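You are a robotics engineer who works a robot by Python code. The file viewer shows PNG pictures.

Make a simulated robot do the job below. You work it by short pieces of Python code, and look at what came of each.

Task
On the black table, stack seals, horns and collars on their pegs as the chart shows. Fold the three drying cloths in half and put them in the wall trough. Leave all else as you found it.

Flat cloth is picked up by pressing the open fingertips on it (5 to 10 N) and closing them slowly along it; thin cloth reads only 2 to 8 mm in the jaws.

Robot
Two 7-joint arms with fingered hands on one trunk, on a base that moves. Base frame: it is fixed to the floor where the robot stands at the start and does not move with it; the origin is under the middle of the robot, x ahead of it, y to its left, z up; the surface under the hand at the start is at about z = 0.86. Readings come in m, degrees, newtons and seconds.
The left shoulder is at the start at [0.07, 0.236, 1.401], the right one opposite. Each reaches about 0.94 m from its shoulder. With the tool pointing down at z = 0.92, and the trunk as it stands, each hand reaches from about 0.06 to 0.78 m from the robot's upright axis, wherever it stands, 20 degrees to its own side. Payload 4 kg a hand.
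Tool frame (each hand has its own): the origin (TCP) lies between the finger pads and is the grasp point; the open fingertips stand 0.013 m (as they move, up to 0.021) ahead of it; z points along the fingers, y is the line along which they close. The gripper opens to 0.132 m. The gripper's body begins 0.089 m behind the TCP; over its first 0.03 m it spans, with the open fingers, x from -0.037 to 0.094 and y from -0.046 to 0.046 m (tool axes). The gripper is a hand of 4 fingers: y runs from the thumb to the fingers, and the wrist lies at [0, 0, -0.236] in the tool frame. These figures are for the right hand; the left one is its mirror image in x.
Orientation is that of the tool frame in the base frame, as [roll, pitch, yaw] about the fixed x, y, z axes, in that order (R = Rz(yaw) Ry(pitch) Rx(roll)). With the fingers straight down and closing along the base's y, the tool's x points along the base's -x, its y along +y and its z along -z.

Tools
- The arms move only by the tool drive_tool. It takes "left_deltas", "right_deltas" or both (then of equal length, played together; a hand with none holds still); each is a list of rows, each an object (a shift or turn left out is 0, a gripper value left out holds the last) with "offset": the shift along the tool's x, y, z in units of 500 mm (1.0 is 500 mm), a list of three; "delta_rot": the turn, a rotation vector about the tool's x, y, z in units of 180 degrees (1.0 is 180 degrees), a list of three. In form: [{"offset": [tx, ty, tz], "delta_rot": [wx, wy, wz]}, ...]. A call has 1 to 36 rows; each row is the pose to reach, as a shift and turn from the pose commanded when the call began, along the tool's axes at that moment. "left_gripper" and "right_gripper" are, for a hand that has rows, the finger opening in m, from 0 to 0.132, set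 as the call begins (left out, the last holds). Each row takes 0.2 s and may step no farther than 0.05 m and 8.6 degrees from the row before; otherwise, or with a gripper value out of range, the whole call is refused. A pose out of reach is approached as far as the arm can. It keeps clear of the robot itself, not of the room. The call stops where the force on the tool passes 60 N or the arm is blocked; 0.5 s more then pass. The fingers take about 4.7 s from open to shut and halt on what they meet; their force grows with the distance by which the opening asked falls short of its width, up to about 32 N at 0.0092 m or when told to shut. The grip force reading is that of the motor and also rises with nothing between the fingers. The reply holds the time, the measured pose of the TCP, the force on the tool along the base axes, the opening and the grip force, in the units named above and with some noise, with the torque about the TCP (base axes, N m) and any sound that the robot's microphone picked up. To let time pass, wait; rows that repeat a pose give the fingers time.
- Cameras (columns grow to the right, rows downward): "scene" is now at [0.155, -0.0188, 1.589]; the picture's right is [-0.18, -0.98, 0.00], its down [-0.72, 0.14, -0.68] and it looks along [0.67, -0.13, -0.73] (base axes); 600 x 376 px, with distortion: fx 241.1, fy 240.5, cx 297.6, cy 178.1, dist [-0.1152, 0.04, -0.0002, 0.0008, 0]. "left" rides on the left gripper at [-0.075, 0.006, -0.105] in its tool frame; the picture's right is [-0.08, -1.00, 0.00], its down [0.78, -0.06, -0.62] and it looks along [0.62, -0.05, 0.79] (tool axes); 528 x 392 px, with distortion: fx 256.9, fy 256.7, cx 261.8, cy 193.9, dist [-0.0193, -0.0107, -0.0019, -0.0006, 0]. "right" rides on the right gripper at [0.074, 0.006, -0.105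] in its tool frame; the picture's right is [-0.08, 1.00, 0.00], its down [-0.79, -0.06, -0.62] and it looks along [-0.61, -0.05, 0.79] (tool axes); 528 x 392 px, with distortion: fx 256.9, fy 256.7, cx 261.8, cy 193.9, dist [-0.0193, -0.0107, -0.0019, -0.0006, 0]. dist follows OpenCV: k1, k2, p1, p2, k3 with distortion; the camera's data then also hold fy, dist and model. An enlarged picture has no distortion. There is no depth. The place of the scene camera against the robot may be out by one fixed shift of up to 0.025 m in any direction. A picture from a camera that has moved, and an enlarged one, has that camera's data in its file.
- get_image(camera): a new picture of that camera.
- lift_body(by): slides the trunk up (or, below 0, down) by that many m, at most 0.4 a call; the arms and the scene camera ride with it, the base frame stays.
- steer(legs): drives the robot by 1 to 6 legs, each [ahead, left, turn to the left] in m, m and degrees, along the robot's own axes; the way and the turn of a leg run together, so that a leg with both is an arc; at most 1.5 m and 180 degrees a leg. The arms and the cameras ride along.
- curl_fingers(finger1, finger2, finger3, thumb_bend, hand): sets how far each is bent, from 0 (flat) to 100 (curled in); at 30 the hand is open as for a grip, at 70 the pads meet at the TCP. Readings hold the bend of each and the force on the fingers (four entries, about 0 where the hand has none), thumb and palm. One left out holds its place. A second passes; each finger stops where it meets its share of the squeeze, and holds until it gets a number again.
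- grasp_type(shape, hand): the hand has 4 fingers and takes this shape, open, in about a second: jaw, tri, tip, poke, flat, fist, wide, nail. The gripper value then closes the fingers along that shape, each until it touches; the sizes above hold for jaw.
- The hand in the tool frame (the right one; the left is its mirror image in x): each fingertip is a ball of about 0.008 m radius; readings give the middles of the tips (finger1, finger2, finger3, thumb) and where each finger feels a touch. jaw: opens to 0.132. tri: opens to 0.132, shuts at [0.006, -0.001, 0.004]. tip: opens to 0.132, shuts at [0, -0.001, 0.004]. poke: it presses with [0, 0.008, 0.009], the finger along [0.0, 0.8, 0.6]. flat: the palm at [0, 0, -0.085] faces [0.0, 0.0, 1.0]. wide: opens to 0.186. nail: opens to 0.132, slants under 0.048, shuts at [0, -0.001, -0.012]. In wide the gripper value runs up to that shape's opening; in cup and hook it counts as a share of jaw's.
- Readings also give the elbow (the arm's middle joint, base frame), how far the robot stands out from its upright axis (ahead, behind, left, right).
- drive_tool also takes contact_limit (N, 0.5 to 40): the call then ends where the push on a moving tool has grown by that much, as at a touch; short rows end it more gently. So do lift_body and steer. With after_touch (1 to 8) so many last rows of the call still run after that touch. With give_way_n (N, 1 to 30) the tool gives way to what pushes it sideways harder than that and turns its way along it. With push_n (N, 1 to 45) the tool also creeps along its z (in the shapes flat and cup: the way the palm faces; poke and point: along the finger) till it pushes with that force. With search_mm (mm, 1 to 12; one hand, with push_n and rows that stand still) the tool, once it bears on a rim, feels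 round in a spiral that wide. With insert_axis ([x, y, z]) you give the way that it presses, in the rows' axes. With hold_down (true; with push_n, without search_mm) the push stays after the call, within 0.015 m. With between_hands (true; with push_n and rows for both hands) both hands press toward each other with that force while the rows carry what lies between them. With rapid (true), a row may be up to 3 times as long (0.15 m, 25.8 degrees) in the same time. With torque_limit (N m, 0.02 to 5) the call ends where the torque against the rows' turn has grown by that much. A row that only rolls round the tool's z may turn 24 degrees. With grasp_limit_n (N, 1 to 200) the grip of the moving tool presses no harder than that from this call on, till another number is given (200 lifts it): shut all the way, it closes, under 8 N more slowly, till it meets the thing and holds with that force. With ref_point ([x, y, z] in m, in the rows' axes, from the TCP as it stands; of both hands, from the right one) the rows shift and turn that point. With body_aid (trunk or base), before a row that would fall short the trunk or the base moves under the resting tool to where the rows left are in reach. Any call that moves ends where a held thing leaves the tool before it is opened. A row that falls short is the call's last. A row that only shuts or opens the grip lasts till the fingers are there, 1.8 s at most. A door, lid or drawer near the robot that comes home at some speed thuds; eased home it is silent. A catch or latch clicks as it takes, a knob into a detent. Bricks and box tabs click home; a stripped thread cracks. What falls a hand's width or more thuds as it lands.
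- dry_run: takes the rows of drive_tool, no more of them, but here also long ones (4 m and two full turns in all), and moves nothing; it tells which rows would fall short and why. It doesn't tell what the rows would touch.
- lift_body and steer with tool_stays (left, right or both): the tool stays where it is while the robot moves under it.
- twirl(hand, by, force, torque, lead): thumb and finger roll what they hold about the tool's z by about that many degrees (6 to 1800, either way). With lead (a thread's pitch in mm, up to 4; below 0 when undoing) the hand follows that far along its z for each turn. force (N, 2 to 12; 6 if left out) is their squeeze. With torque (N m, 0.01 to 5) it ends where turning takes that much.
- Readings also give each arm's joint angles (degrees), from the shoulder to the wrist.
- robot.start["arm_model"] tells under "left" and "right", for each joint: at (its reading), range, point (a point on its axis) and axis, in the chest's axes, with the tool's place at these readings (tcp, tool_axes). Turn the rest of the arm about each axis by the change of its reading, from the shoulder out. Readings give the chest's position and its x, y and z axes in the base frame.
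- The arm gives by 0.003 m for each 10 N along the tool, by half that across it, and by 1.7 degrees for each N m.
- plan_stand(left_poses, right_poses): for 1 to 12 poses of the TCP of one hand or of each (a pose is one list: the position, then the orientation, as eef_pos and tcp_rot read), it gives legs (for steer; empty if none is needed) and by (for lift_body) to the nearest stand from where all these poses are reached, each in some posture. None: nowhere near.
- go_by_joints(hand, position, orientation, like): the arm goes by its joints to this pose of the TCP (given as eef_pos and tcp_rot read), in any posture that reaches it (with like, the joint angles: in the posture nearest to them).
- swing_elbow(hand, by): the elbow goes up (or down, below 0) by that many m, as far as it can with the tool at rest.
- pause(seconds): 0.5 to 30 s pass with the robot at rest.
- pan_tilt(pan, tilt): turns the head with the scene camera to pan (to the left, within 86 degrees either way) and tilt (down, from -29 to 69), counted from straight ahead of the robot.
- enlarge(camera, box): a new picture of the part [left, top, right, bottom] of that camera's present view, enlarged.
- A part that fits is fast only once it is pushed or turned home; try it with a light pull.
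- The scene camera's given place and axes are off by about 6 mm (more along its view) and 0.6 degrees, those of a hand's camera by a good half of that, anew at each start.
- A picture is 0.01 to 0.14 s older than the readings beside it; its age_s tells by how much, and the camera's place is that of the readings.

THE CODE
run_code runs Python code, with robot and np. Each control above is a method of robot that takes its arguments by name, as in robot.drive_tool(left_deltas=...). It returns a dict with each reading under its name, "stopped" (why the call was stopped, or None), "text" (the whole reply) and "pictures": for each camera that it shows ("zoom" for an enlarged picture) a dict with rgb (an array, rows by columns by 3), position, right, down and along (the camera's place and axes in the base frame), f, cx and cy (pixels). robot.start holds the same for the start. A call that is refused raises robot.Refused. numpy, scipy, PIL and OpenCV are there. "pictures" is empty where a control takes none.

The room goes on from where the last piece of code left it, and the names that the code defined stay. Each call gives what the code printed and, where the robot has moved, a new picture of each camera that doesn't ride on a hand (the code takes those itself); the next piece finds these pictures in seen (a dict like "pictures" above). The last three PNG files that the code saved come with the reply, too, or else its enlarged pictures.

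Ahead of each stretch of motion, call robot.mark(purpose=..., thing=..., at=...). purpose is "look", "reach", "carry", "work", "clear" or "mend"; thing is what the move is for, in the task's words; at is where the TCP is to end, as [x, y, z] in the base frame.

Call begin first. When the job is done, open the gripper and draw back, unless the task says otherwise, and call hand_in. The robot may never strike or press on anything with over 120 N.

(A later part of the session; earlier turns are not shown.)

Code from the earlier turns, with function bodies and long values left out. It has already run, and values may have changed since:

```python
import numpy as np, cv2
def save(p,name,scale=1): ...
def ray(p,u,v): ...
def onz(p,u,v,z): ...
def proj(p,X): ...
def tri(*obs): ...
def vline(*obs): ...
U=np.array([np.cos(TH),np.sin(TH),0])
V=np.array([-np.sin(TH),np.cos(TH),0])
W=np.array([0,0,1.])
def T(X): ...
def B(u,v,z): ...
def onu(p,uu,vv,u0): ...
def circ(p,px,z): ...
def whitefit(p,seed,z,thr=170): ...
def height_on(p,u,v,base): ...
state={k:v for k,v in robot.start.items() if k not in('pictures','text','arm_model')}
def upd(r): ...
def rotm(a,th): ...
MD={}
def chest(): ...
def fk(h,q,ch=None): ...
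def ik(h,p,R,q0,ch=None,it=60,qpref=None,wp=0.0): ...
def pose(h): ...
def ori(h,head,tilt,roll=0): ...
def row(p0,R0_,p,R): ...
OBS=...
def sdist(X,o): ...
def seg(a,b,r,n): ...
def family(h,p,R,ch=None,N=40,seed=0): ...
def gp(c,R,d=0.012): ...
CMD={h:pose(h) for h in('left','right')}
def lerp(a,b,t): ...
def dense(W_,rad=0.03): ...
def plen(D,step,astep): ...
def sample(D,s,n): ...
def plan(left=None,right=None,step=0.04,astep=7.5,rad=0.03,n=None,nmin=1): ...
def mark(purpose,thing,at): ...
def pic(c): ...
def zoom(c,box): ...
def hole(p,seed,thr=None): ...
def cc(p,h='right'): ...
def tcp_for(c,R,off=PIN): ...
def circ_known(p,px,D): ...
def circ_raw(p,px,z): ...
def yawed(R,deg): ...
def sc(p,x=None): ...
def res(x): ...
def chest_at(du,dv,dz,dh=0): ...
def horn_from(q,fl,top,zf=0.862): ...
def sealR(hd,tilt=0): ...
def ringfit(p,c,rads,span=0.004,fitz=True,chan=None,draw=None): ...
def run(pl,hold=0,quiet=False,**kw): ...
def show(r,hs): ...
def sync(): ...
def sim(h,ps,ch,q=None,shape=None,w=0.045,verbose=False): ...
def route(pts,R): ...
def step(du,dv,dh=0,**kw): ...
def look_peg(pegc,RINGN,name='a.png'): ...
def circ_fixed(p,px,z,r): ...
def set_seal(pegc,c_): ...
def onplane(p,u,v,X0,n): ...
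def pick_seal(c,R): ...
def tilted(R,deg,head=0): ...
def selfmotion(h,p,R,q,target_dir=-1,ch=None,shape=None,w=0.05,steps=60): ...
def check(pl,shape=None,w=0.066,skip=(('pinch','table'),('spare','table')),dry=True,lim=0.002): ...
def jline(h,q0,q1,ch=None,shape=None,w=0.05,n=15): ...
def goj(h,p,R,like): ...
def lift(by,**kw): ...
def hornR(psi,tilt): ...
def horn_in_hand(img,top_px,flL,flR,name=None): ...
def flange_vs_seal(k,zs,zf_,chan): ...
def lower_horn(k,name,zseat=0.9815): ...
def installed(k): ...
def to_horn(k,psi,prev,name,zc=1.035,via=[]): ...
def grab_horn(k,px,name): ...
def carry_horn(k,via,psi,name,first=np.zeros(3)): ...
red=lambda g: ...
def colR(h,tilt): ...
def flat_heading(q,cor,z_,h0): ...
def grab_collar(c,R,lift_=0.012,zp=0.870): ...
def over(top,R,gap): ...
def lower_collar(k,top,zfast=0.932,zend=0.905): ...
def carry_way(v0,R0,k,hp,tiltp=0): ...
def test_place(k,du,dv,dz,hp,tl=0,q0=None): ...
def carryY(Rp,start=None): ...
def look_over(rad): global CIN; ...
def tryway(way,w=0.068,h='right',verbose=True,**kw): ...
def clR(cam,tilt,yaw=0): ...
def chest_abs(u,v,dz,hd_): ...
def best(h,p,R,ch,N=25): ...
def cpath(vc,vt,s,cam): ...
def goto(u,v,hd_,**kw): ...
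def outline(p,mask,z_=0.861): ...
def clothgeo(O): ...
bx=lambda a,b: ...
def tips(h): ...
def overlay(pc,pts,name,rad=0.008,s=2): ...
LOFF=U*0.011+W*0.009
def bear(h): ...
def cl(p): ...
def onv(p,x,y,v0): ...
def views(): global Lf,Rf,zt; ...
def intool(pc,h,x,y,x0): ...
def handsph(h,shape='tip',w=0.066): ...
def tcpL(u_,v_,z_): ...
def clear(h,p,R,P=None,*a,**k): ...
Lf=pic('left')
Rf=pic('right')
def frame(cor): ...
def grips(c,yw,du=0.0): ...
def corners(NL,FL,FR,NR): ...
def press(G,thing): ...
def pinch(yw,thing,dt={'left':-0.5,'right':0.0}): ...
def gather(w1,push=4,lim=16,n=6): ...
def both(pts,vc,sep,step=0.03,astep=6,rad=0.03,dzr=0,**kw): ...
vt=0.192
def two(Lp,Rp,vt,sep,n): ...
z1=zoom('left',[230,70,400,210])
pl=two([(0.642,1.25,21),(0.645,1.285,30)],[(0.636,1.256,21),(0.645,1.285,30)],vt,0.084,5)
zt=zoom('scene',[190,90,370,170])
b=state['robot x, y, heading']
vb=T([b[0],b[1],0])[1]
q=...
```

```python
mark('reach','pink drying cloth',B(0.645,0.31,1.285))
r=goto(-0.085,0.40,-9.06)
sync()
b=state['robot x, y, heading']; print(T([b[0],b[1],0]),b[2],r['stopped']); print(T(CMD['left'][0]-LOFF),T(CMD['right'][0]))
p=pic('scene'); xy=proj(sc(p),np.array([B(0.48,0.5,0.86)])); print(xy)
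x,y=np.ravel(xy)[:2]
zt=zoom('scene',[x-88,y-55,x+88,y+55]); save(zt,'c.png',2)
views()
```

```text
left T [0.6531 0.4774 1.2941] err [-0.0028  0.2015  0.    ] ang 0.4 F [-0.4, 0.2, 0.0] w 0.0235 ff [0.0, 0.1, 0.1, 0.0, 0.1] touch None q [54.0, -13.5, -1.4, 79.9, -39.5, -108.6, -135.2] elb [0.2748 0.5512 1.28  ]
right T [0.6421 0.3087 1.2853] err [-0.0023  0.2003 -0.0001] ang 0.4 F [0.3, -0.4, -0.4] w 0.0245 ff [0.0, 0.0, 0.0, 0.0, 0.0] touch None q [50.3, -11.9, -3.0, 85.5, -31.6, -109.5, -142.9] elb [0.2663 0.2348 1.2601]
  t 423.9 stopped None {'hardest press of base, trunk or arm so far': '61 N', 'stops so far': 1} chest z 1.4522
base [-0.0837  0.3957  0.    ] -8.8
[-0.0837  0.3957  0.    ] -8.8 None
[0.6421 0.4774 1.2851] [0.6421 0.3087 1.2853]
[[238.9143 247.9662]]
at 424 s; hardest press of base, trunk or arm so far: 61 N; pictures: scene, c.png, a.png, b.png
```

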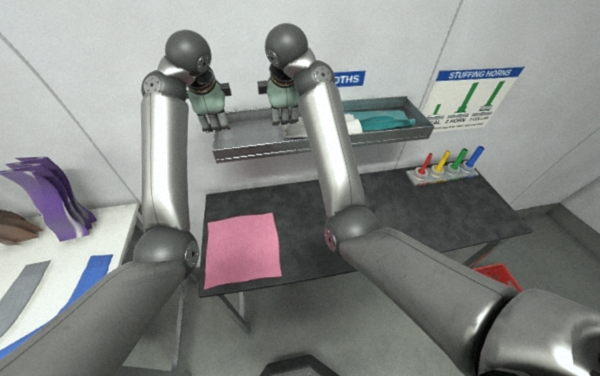

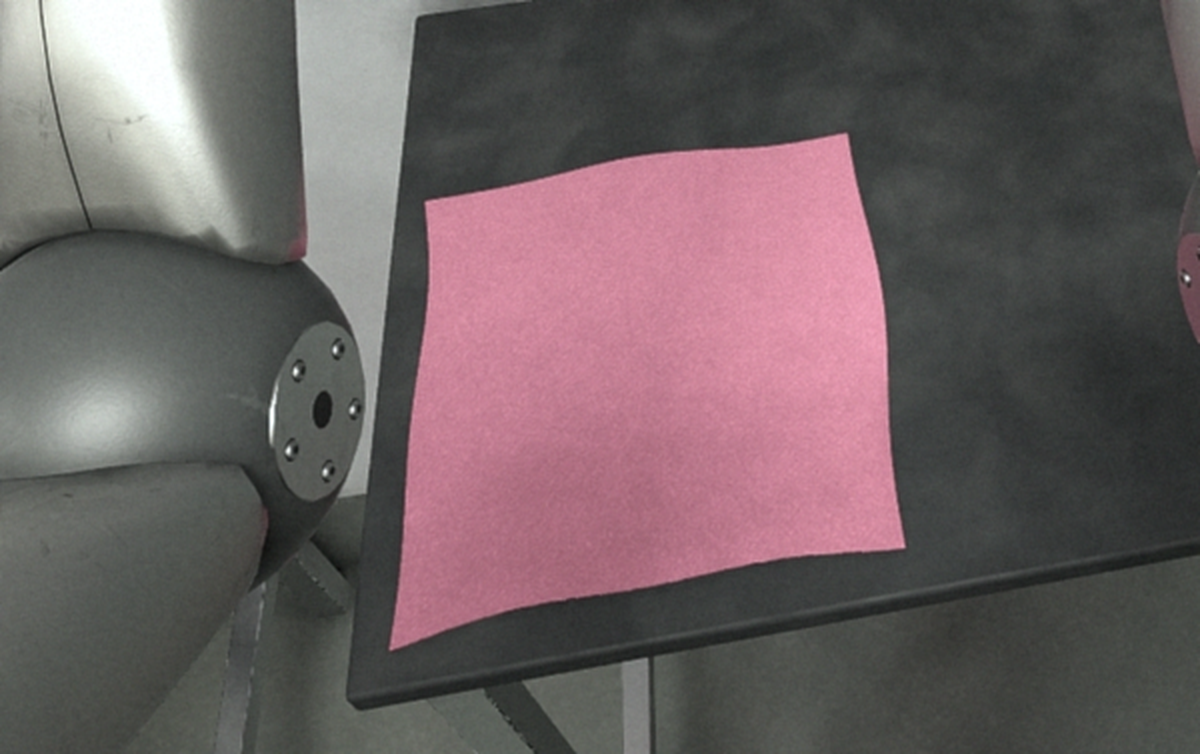

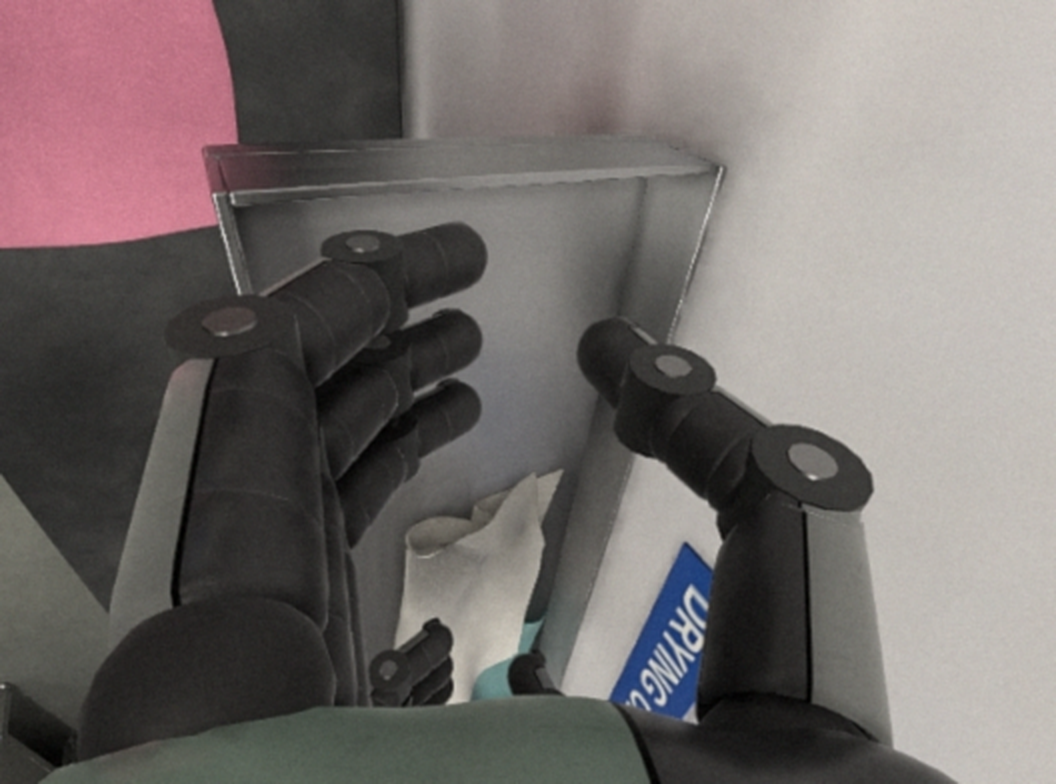

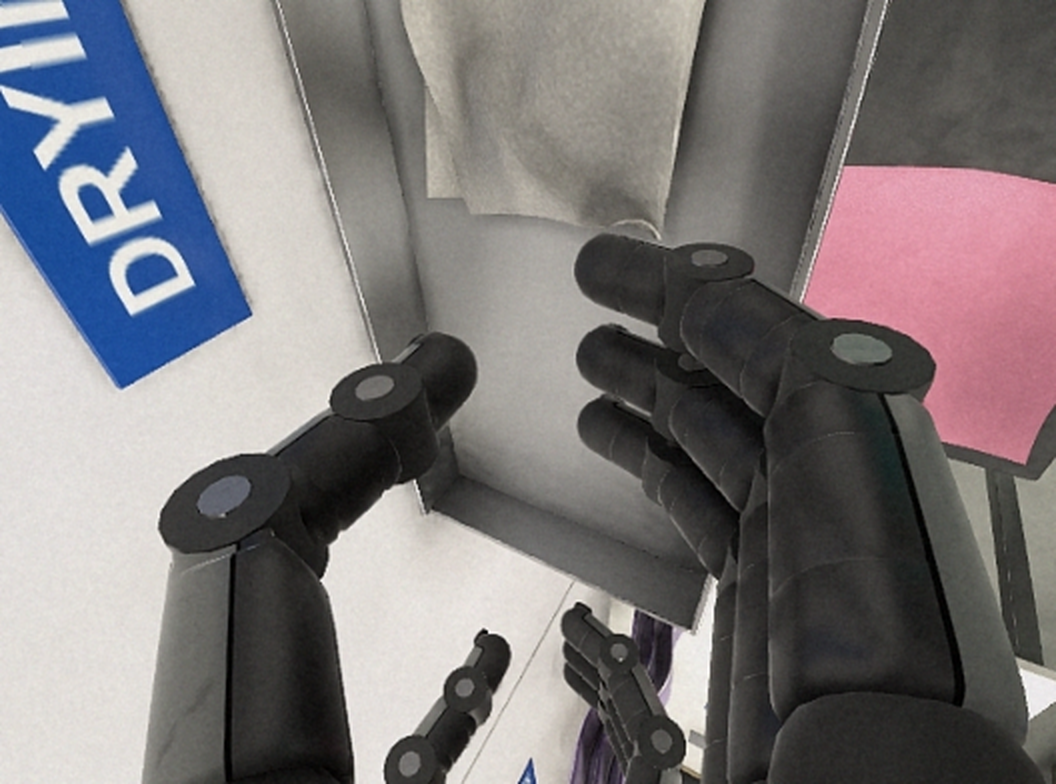

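```python
im=zt['rgb'].astype(int); m=(im[...,0]-im[...,1]>35)&(im[...,0]>130)
O=outline(sc(zt),m)+[0.007,0.002]; cor=clothgeo(O); c,yw=frame(cor); print(c,yw)
q=cl(Lf); print('trough left end',T(onz(q,232/2,193/2,1.222)),T(onz(q,717/2,168/2,1.228)),'back floor',T(onz(q,646/2,178/2,1.187)))
q=cc(Rf); print('white top',T(onz(q,467/2,213/2,1.197)),'bottom',T(onz(q,427/2,197/2,1.189)))
```

```text
corners FL FR NR NL [[0.61, 0.618], [0.614, 0.371], [0.364, 0.369], [0.36, 0.616]]
  v 0.385 near 0.365 far 0.614 mid 0.4896 len 0.249
  v 0.422 near 0.369 far 0.613 mid 0.4914 len 0.244
  v 0.459 near 0.369 far 0.617 mid 0.4934 len 0.248
  v 0.495 near 0.368 far 0.620 mid 0.4937 len 0.252
  v 0.532 near 0.369 far 0.616 mid 0.4923 len 0.247
  v 0.569 near 0.367 far 0.612 mid 0.4897 len 0.245
  v 0.605 near 0.361 far 0.610 mid 0.4858 len 0.249
  u 0.418 right 0.369 left 0.614 mid 0.4918 len 0.245
  u 0.478 right 0.364 left 0.615 mid 0.4893 len 0.251
  u 0.538 right 0.365 left 0.612 mid 0.4883 len 0.247
[0.487  0.4933] 0.6514811726357307
trough left end [0.5901 0.5048 1.222 ] [0.7632 0.5021 1.228 ] back floor [0.7659 0.4862 1.187 ]
white top [0.7219 0.3096 1.197 ] bottom [0.7493 0.3082 1.189 ]
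at 424 s; hardest press of base, trunk or arm so far: 61 N; pictures: none, as the robot has not moved
```

```python
SEP=0.086; sep=SEP
G=grips(c,yw,0.0)
wayL=[(B(u_,v_+sep,z_)+LOFF,clR('out',t_)) for u_,v_,z_,t_ in [(0.57,0.415,1.29,42),(0.50,0.45,1.21,45),(0.485,0.485,1.08,28)]]+[(G['left'][0]+W*0.028,G['left'][1])]
wayR=[(B(u_,v_-sep,z_),clR('out',t_)) for u_,v_,z_,t_ in [(0.57,0.415,1.29,42),(0.50,0.45,1.21,45),(0.485,0.485,1.08,28)]]+[(G['right'][0]+W*0.028,G['right'][1])]
pl=plan(left=wayL,right=wayR,step=0.04,astep=6.5,rad=0.04)
assert check(pl,w=0.05)
mark('reach','pink drying cloth',G['right'][0])
r=run(pl,left_gripper=0.08,right_gripper=0.08)
views()
```

```text
left 14 rows; ikerr 0.000 q [  24.   -2.    3.   71.  -43.  -95. -139.] margins [ 80.   9. 141.  22.  34.   5.  32.] elbow [0.1533 0.6203 1.1475] [(0.033, 0, 'pinch', 'tL'), (0.034, 0, 'pinch', 'tlip'), (0.056, 5, 'pinch', 'tfloor'), (0.081, 13, 'fore', 'tL'), (0.081, 13, 'fore', 'tfloor')]
right 14 rows; ikerr 0.000 q [  31.  -11.  -18.   56.  -31.  -89. -128.] margins [ 87.  11. 118.  27.  47.   6.  31.] elbow [0.1853 0.2413 1.1771] [(0.034, 0, 'pinch', 'tlip'), (0.045, 5, 'pinch', 'tfloor'), (0.049, 13, 'fore', 'tfloor'), (0.049, 13, 'wrist', 'tfloor'), (0.051, 13, 'fore', 'tlip')]
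['every row is in reach']
left T [0.4978 0.578  0.9091] err [ 0.0008 -0.0013 -0.0009] ang 0.4 F [-0.4, 0.1, -0.1] w 0.0787 ff [0.0, 0.0, 0.0, 0.0, 0.1] touch None q [23.3, -2.6, 2.4, 71.9, -39.8, -95.7, -141.5] elb [0.1487 0.6171 1.1459]
right T [0.4889 0.4068 0.9002] err [ 0.0009 -0.0005 -0.0008] ang 0.2 F [-0.4, -0.6, -0.3] w 0.0787 ff [0.0, 0.0, 0.0, 0.1, 0.1] touch None q [30.8, -11.3, -18.2, 56.3, -33.6, -89.5, -125.2] elb [0.1836 0.2388 1.1769]
  t 427.9 stopped None {'hardest press of base, trunk or arm so far': '61 N', 'stops so far': 1} chest z 1.4519
at 428 s; hardest press of base, trunk or arm so far: 61 N; pictures: scene, a.png, b.png
```

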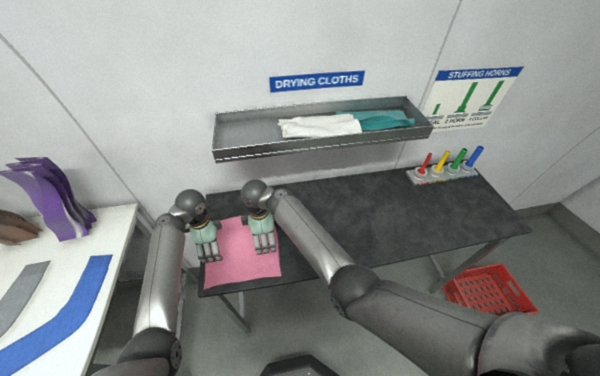

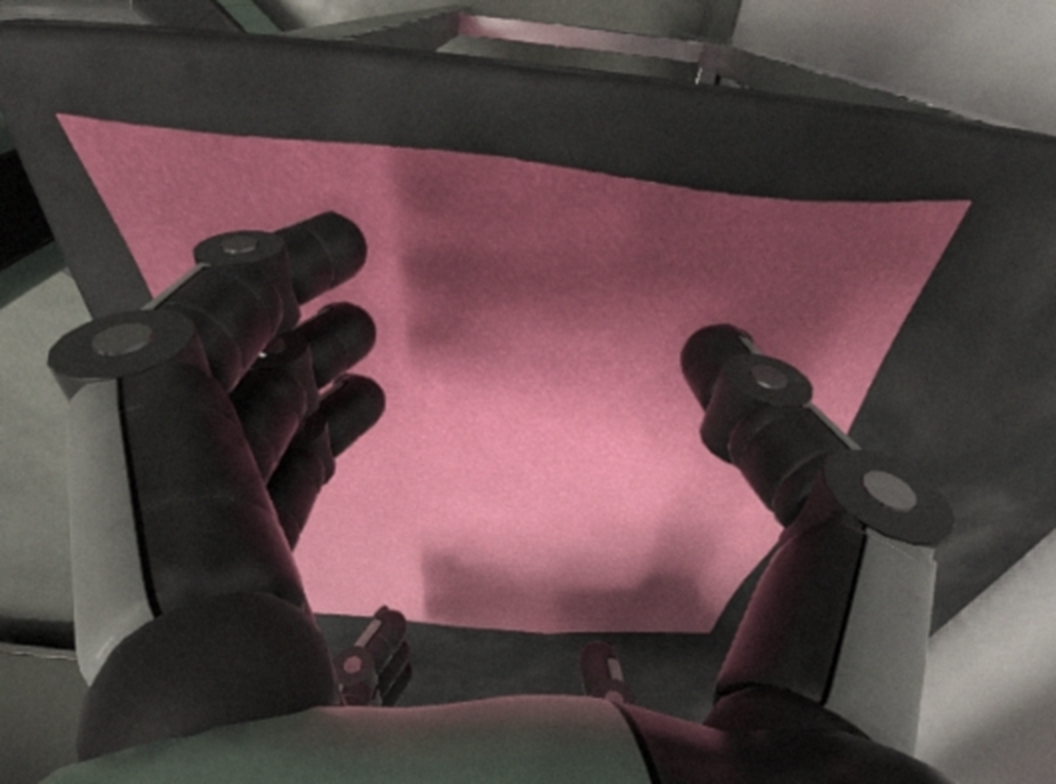

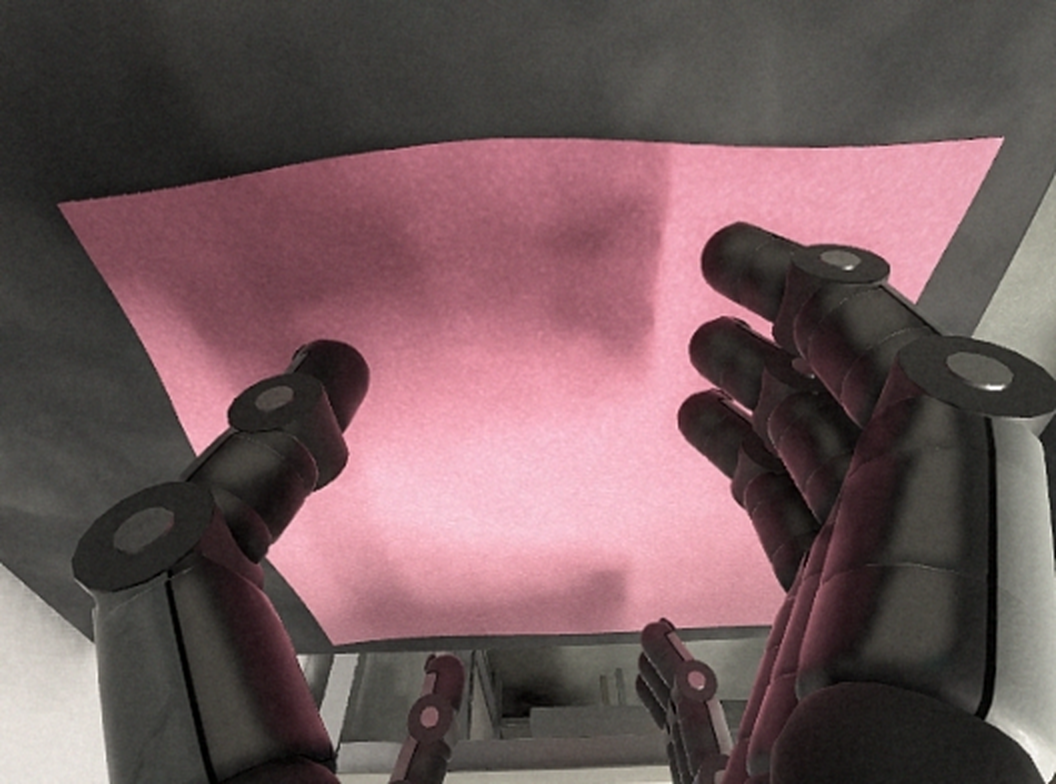

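```python
cor=corners((56,113),(972,200),(57,205),(1005,137)); print(np.round(cor,4)); c,yw=frame(cor); print(c,yw)
q=cl(Lf); print('L edges',[np.round(T(onz(q,x/2-.25,y/2-.25,0.860))[:2],4) for x,y in [(140,270),(870,375),(520,157),(713,632)]])
q=cc(Rf); print('R edges',[np.round(T(onz(q,x/2-.25,y/2-.25,0.860))[:2],4) for x,y in [(160,370),(920,295),(520,139),(335,645)]])
print([T(t-LOFF) for t in tips('left')]); print([T(t) for t in tips('right')])
print(state['left_fingertips'],state['right_fingertips'])
```

```text
[[0.6137 0.6177]
 [0.6129 0.3696]
 [0.3634 0.3702]
 [0.3634 0.6196]]
[0.4884 0.4943] -0.19316552284477187
L edges [array([0.3703, 0.5762]), array([0.6141, 0.5551]), array([0.4832, 0.6172]), array([0.6159, 0.3687])]
R edges [array([0.6117, 0.4246]), array([0.3686, 0.4154]), array([0.4877, 0.3636]), array([0.6108, 0.6164])]
[array([0.4395, 0.5999, 0.8939]), array([0.4383, 0.5781, 0.8939]), array([0.4409, 0.5547, 0.8936]), array([0.5357, 0.5782, 0.8972])]
[array([0.4413, 0.3839, 0.8954]), array([0.4411, 0.4061, 0.8957]), array([0.4421, 0.4292, 0.8949]), array([0.538 , 0.407 , 0.8953])]
[[-0.0223, 0.0472, 0.0059], [-0.0005, 0.0486, 0.0058], [0.0229, 0.0462, 0.006], [0.0002, -0.0488, 0.0033]] [[0.0225, 0.0477, 0.0055], [0.0003, 0.0477, 0.0052], [-0.0228, 0.0465, 0.006], [0.0002, -0.0492, 0.0041]]
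at 428 s; hardest press of base, trunk or arm so far: 61 N; pictures: none, as the robot has not moved
```

```python
yw=0.0; eu=U.copy()
G={'left':(B(0.483,0.578,0.873)+LOFF,clR('out',0.7)),'right':(B(0.4875,0.406,0.873),clR('out',-0.5))}
press(G,'pink drying cloth')
print(state['left_finger_force'],state['right_finger_force'])
print([T(t-LOFF) for t in tips('left')]); print([T(t) for t in tips('right')])
views()
```

```text
left T [0.4945 0.579  0.8823] err [ 0.0004  0.0008 -0.0023] ang 0.2 F [0.4, 0.5, 5.8] w 0.0797 ff [0.0, 0.0, 0.0, 0.0, 0.0] touch None q [23.0, -0.3, -0.7, 68.1, -38.9, -90.4, -140.3] elb [0.1478 0.629  1.1451]
right T [0.4881 0.4058 0.8724] err [ 0.0007  0.0001 -0.0028] ang 0.3 F [0.1, -0.5, 5.2] w 0.0787 ff [0.0, 0.1, 0.0, 0.0, 0.1] touch None q [32.1, -10.2, -21.4, 50.6, -31.6, -83.6, -124.8] elb [0.1904 0.2337 1.1801]
  t 429.9 stopped None {'hardest press of base, trunk or arm so far': '61 N', 'stops so far': 1} chest z 1.4522
(np.float64(5.8), array([-0.0423, -0.0085])) (np.float64(5.2), array([-0.059 ,  0.0159]))
0.1 0.1
[array([0.4355, 0.6026, 0.8677]), array([0.436 , 0.579 , 0.8671]), array([0.4364, 0.5557, 0.8674]), array([0.5324, 0.5791, 0.8706])]
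[array([0.4404, 0.3832, 0.8686]), array([0.4403, 0.4054, 0.8679]), array([0.4401, 0.4292, 0.8682]), array([0.5373, 0.4056, 0.8676])]
at 430 s; hardest press of base, trunk or arm so far: 61 N; pictures: scene, a.png, b.png
```

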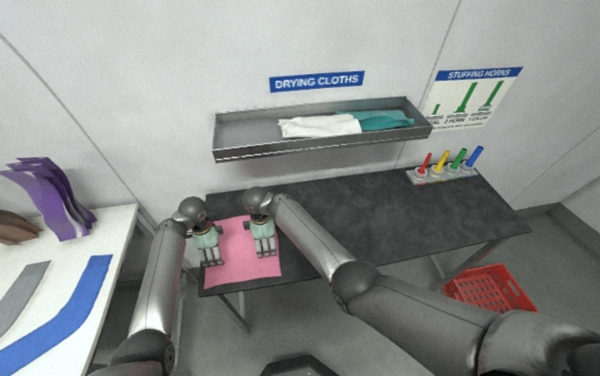

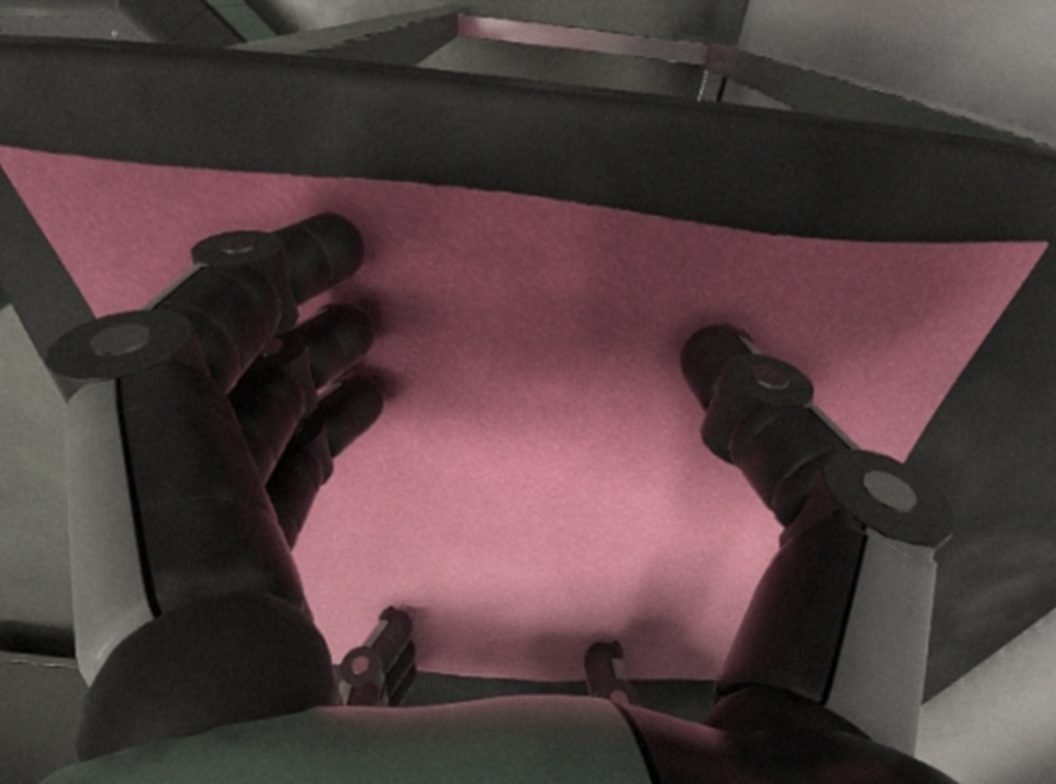

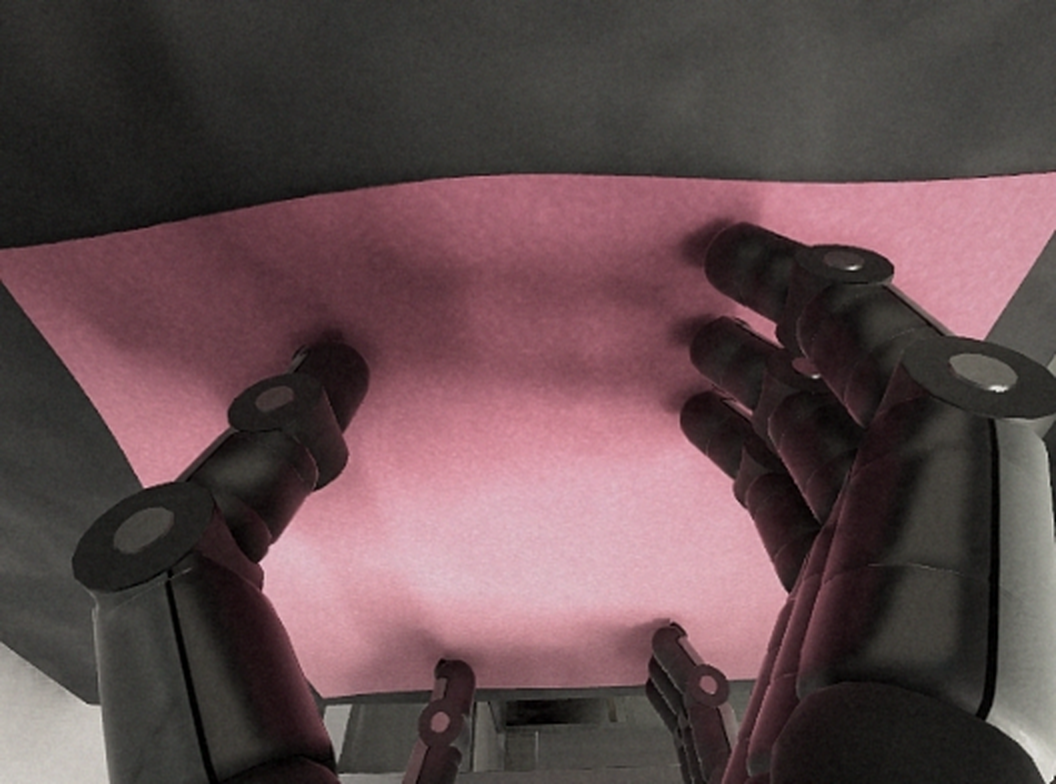

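```python
def level(d,push=6,n=3):
    out={}
    for h in d:
        p,R=CMD[h]; Rm=rotm(V,-np.radians(d[h])); piv=p-U*0.047-W*0.012
        out[h]=[(piv+Rm@(p-piv),Rm@R)]*n
    r=run(out,push_n=push,quiet=True); print(bear('left'),bear('right'))
print(np.round(rotm(V,-np.radians(5))@clR('out',0)-clR('out',5),4).max())
mark('work','pink drying cloth',CMD['right'][0]-U*0.032)
level({'left':-1.5,'right':-1.0})
print([T(t-LOFF) for t in tips('left')]); print([T(t) for t in tips('right')])
```

```text
0.0
(np.float64(5.5), array([0.0604, 0.0023])) (np.float64(6.7), array([0.0268, 0.0028]))
[array([0.4352, 0.6024, 0.8683]), array([0.4358, 0.5788, 0.8678]), array([0.4358, 0.5557, 0.8672]), array([0.5336, 0.579 , 0.8687])]
[array([0.4408, 0.3834, 0.8683]), array([0.4408, 0.4056, 0.8676]), array([0.4391, 0.4286, 0.868 ]), array([0.5377, 0.407 , 0.8684])]
at 431 s; hardest press of base, trunk or arm so far: 61 N; pictures: scene
```

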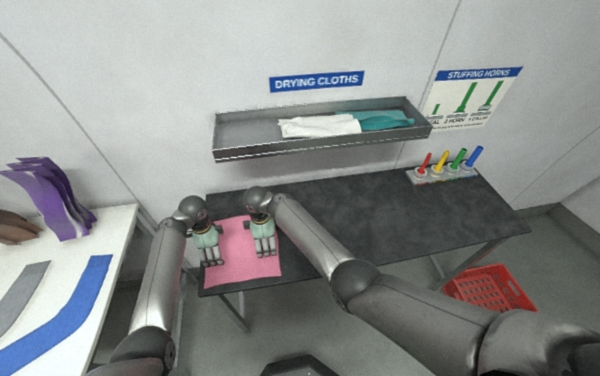

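```python
level({'left':0.7,'right':0.4},push=7,n=2)
bl,br=bear('left')[1][0]-0.009,bear('right')[1][0]+0.008
if max(abs(bl),abs(br))<0.03:
    gather(0.048,push=7,n=6)
    views()
```

```text
(np.float64(7.2), array([-0.0098, -0.0002])) (np.float64(6.9), array([0.0317, 0.0036]))
at 432 s; hardest press of base, trunk or arm so far: 61 N; pictures: scene
```

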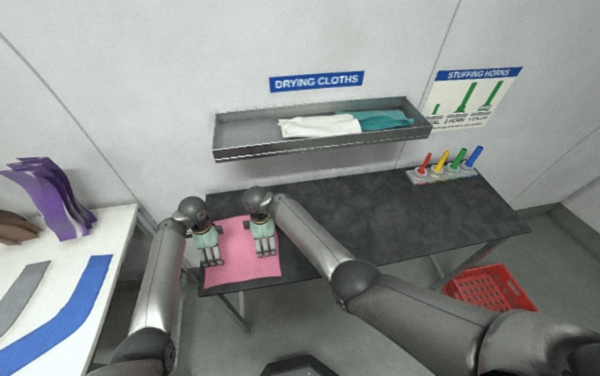

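```python
level({'left':0.0,'right':0.5},push=7,n=2)
bl,br=bear('left')[1][0]-0.009,bear('right')[1][0]+0.008
if max(abs(bl),abs(br))<0.036:
    gather(0.048,push=7,n=6)
    views()
```

```text
(np.float64(6.1), array([-0.0039,  0.0143])) (np.float64(7.3), array([-0.0063, -0.0038]))
left T [0.4761 0.578  0.8809] err [-0.0019 -0.0008 -0.001 ] ang 0.4 F [-4.3, -0.5, 6.4] w 0.0355 ff [0.1, 0.1, 0.1, 0.0, 0.0] touch None q [20.7, -1.3, 1.0, 71.0, -40.4, -92.4, -139.9] elb [0.1345 0.6241 1.139 ]
right T [0.47   0.4059 0.872 ] err [-0.0025 -0.     -0.0002] ang 0.4 F [-5.0, 0.5, 7.1] w 0.0336 ff [0.0, 0.1, 0.0, 0.1, 0.1] touch None q [29.1, -10.0, -21.1, 54.8, -33.1, -85.8, -123.4] elb [0.1756 0.2323 1.1701]
  t 434.1 stopped None {'hardest press of base, trunk or arm so far': '61 N', 'stops so far': 1} chest z 1.4523
(np.float64(6.4), array([-0.0276,  0.0146])) (np.float64(7.1), array([-0.0349,  0.0044])) 3.7 2.9
[[-0.023, 0.0313, 0.004], [0.0001, 0.0204, 0.0045], [0.0224, 0.0202, 0.0043], [0.0003, -0.0211, 0.0008]] [56.0, 62.0, 63.0, 60.0]
[[0.0228, 0.0266, 0.0047], [-0.0002, 0.0249, 0.0043], [-0.0235, 0.0224, 0.0036], [-0.0007, -0.0209, 0.0027]] [59.0, 60.0, 62.0, 61.0]
at 434 s; hardest press of base, trunk or arm so far: 61 N; pictures: scene, a.png, b.png
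```

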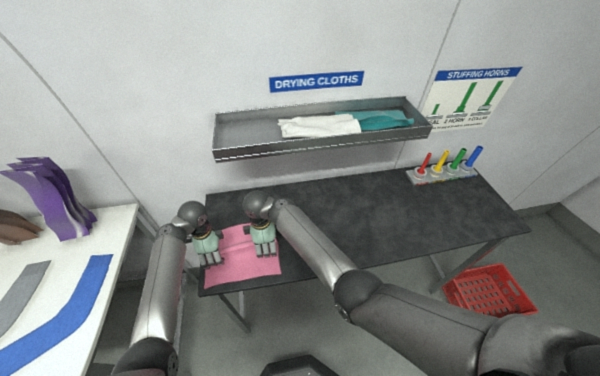

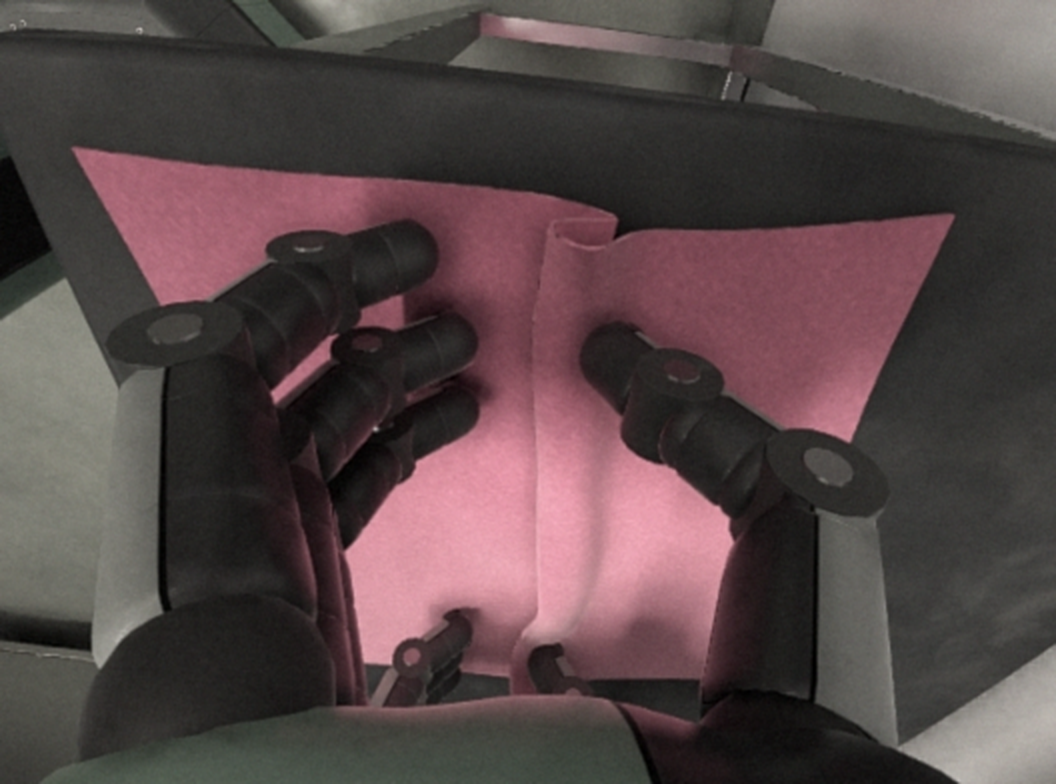

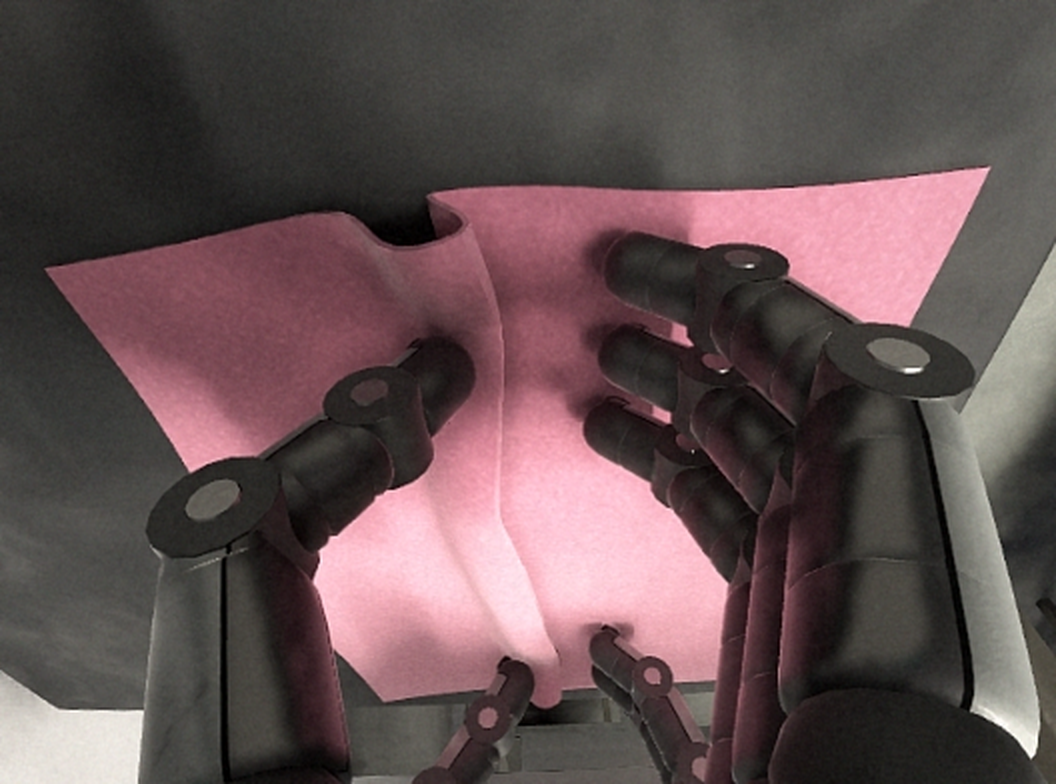

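```python
print(np.round(corners((72,146),(954,213),(47,268),(991,167)),4))
q=cl(Lf); print('L bottom fold',T(onz(q,617/2,215/2,0.862)),'upper fold',T(onz(q,553/2,224/2,0.870)),'top rejoin',T(onz(q,640/2,231/2,0.861)))
q=cc(Rf); print('R bottom fold',T(onz(q,428/2,195/2,0.862)),'upper fold',T(onz(q,470/2,225/2,0.874)),'top rejoin',T(onz(q,335/2,211/2,0.861)))
print([T(t-LOFF) for t in tips('left')]); print([T(t) for t in tips('right')])
z1=zoom('left',[190,70,370,210]); save(z1,'a.png',2)
z2=zoom('right',[150,70,330,210]); save(z2,'b.png',2)
p=pic('scene'); x,y=np.ravel(proj(sc(p),np.array([B(0.48,0.495,0.86)])))[:2]
zt=zoom('scene',[x-64,y-40,x+64,y+40]); save(zt,'c.png',2)
```

```text
[[0.5619 0.6217]
 [0.5787 0.3741]
 [0.3689 0.3692]
 [0.3638 0.6188]]
L bottom fold [0.4834 0.6142 0.862 ] upper fold [0.4686 0.6137 0.87  ] top rejoin [0.4897 0.6106 0.861 ]
R bottom fold [0.4877 0.3656 0.862 ] upper fold [0.4786 0.3682 0.874 ] top rejoin [0.508  0.3675 0.861 ]
[array([0.4335, 0.6007, 0.868 ]), array([0.4446, 0.5777, 0.8675]), array([0.4451, 0.5554, 0.8677]), array([0.4861, 0.5779, 0.871 ])]
[array([0.4433, 0.3831, 0.8679]), array([0.445 , 0.4061, 0.8682]), array([0.4475, 0.4294, 0.8688]), array([0.4908, 0.4066, 0.8689])]
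at 434 s; hardest press of base, trunk or arm so far: 61 N; pictures: a.png, b.png, c.png
```

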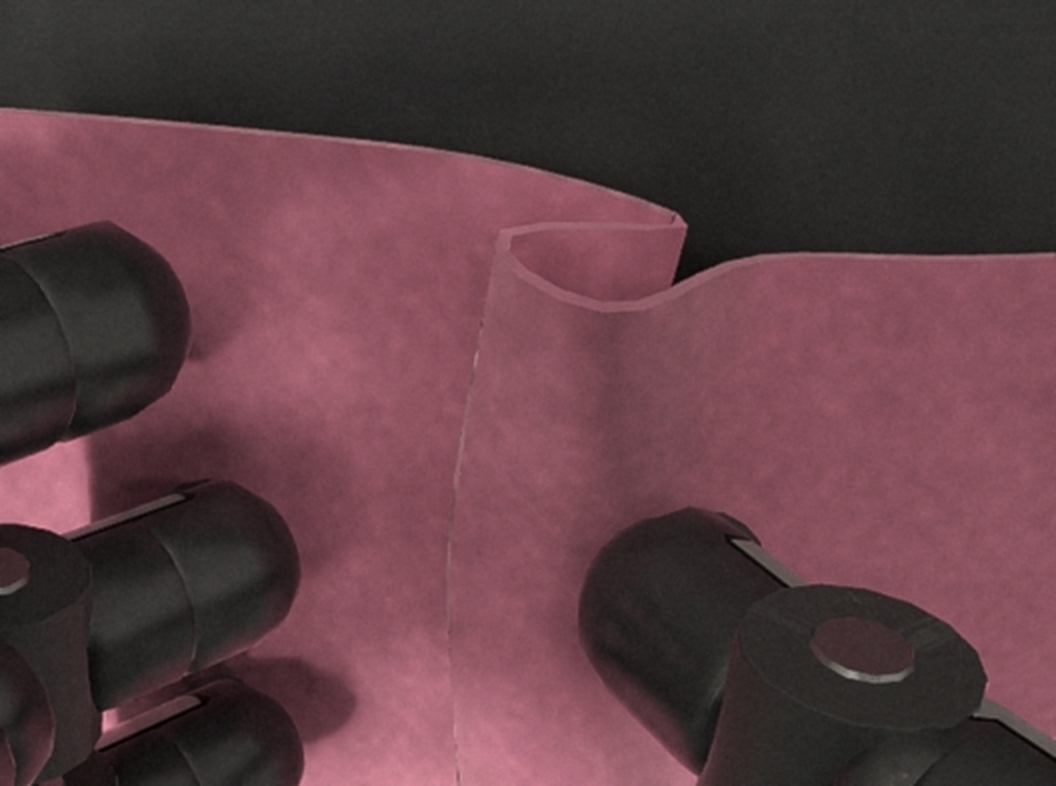

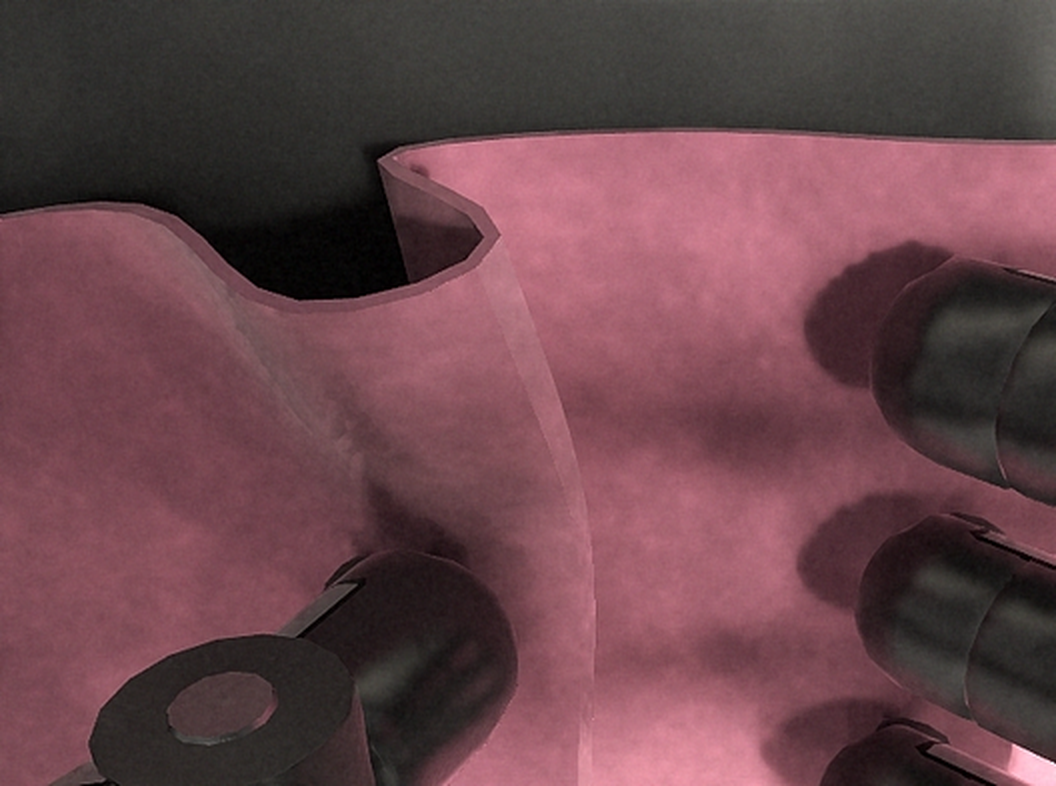

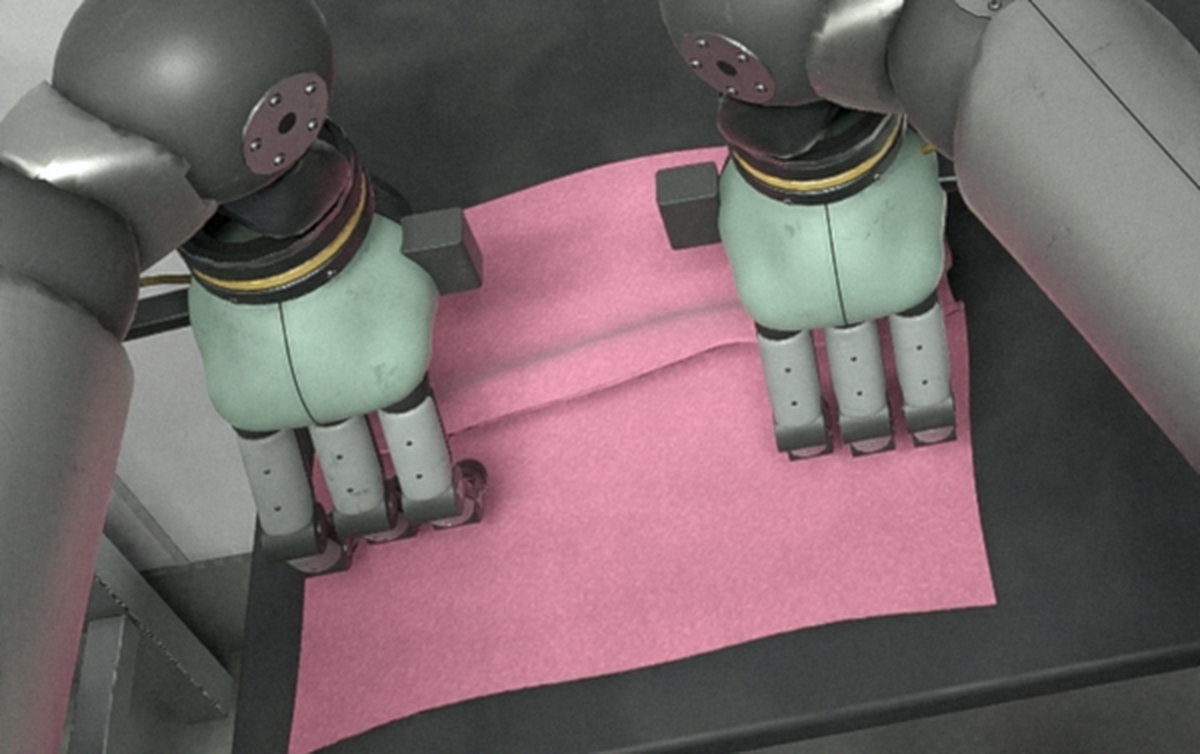

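```python
ts=[0.1,0.3,0.5,0.7,0.9,1,1]
r=run({h:[(CMD[h][0]+U*s_*t,CMD[h][1]) for t in ts] for h,s_ in(('left',0.011),('right',0.012))},push_n=5,left_gripper=0.012,right_gripper=0.012,grasp_limit_n=16)
print(bear('left'),bear('right'),state['left_finger_force'],state['right_finger_force'])
print([T(t-LOFF) for t in tips('left')]); print([T(t) for t in tips('right')])
views()
```

```text
left T [0.4878 0.5781 0.8816] err [0.0007 0.     0.0007] ang 0.4 F [-4.2, 0.4, 6.9] w 0.0084 ff [0.0, 0.0, 0.0, 0.0, 0.1] touch None q [22.7, -0.8, 0.4, 68.1, -40.0, -91.1, -140.2] elb [0.1451 0.6267 1.1439]
right T [0.4821 0.4065 0.872 ] err [0.0002 0.0005 0.    ] ang 0.2 F [-4.0, 0.7, 7.9] w 0.0096 ff [0.0, 0.0, 0.0, 0.0, 0.1] touch None q [31.6, -10.2, -21.2, 51.0, -32.5, -83.9, -124.2] elb [0.1886 0.2335 1.1779]
  t 436.1 stopped None {'hardest press of base, trunk or arm so far': '61 N', 'stops so far': 1} chest z 1.4523
(np.float64(6.9), array([-0.0065, -0.0054])) (np.float64(7.9), array([-0.0242,  0.0154])) 1.8 2.6
[array([0.467 , 0.6009, 0.8682]), array([0.4646, 0.5774, 0.8671]), array([0.4694, 0.5552, 0.8694]), array([0.4864, 0.5774, 0.8717])]
[array([0.4736, 0.3839, 0.8677]), array([0.4712, 0.4063, 0.8679]), array([0.4731, 0.429 , 0.8675]), array([0.4921, 0.4064, 0.8712])]
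at 437 s; hardest press of base, trunk or arm so far: 61 N; pictures: scene, a.png, b.png
```

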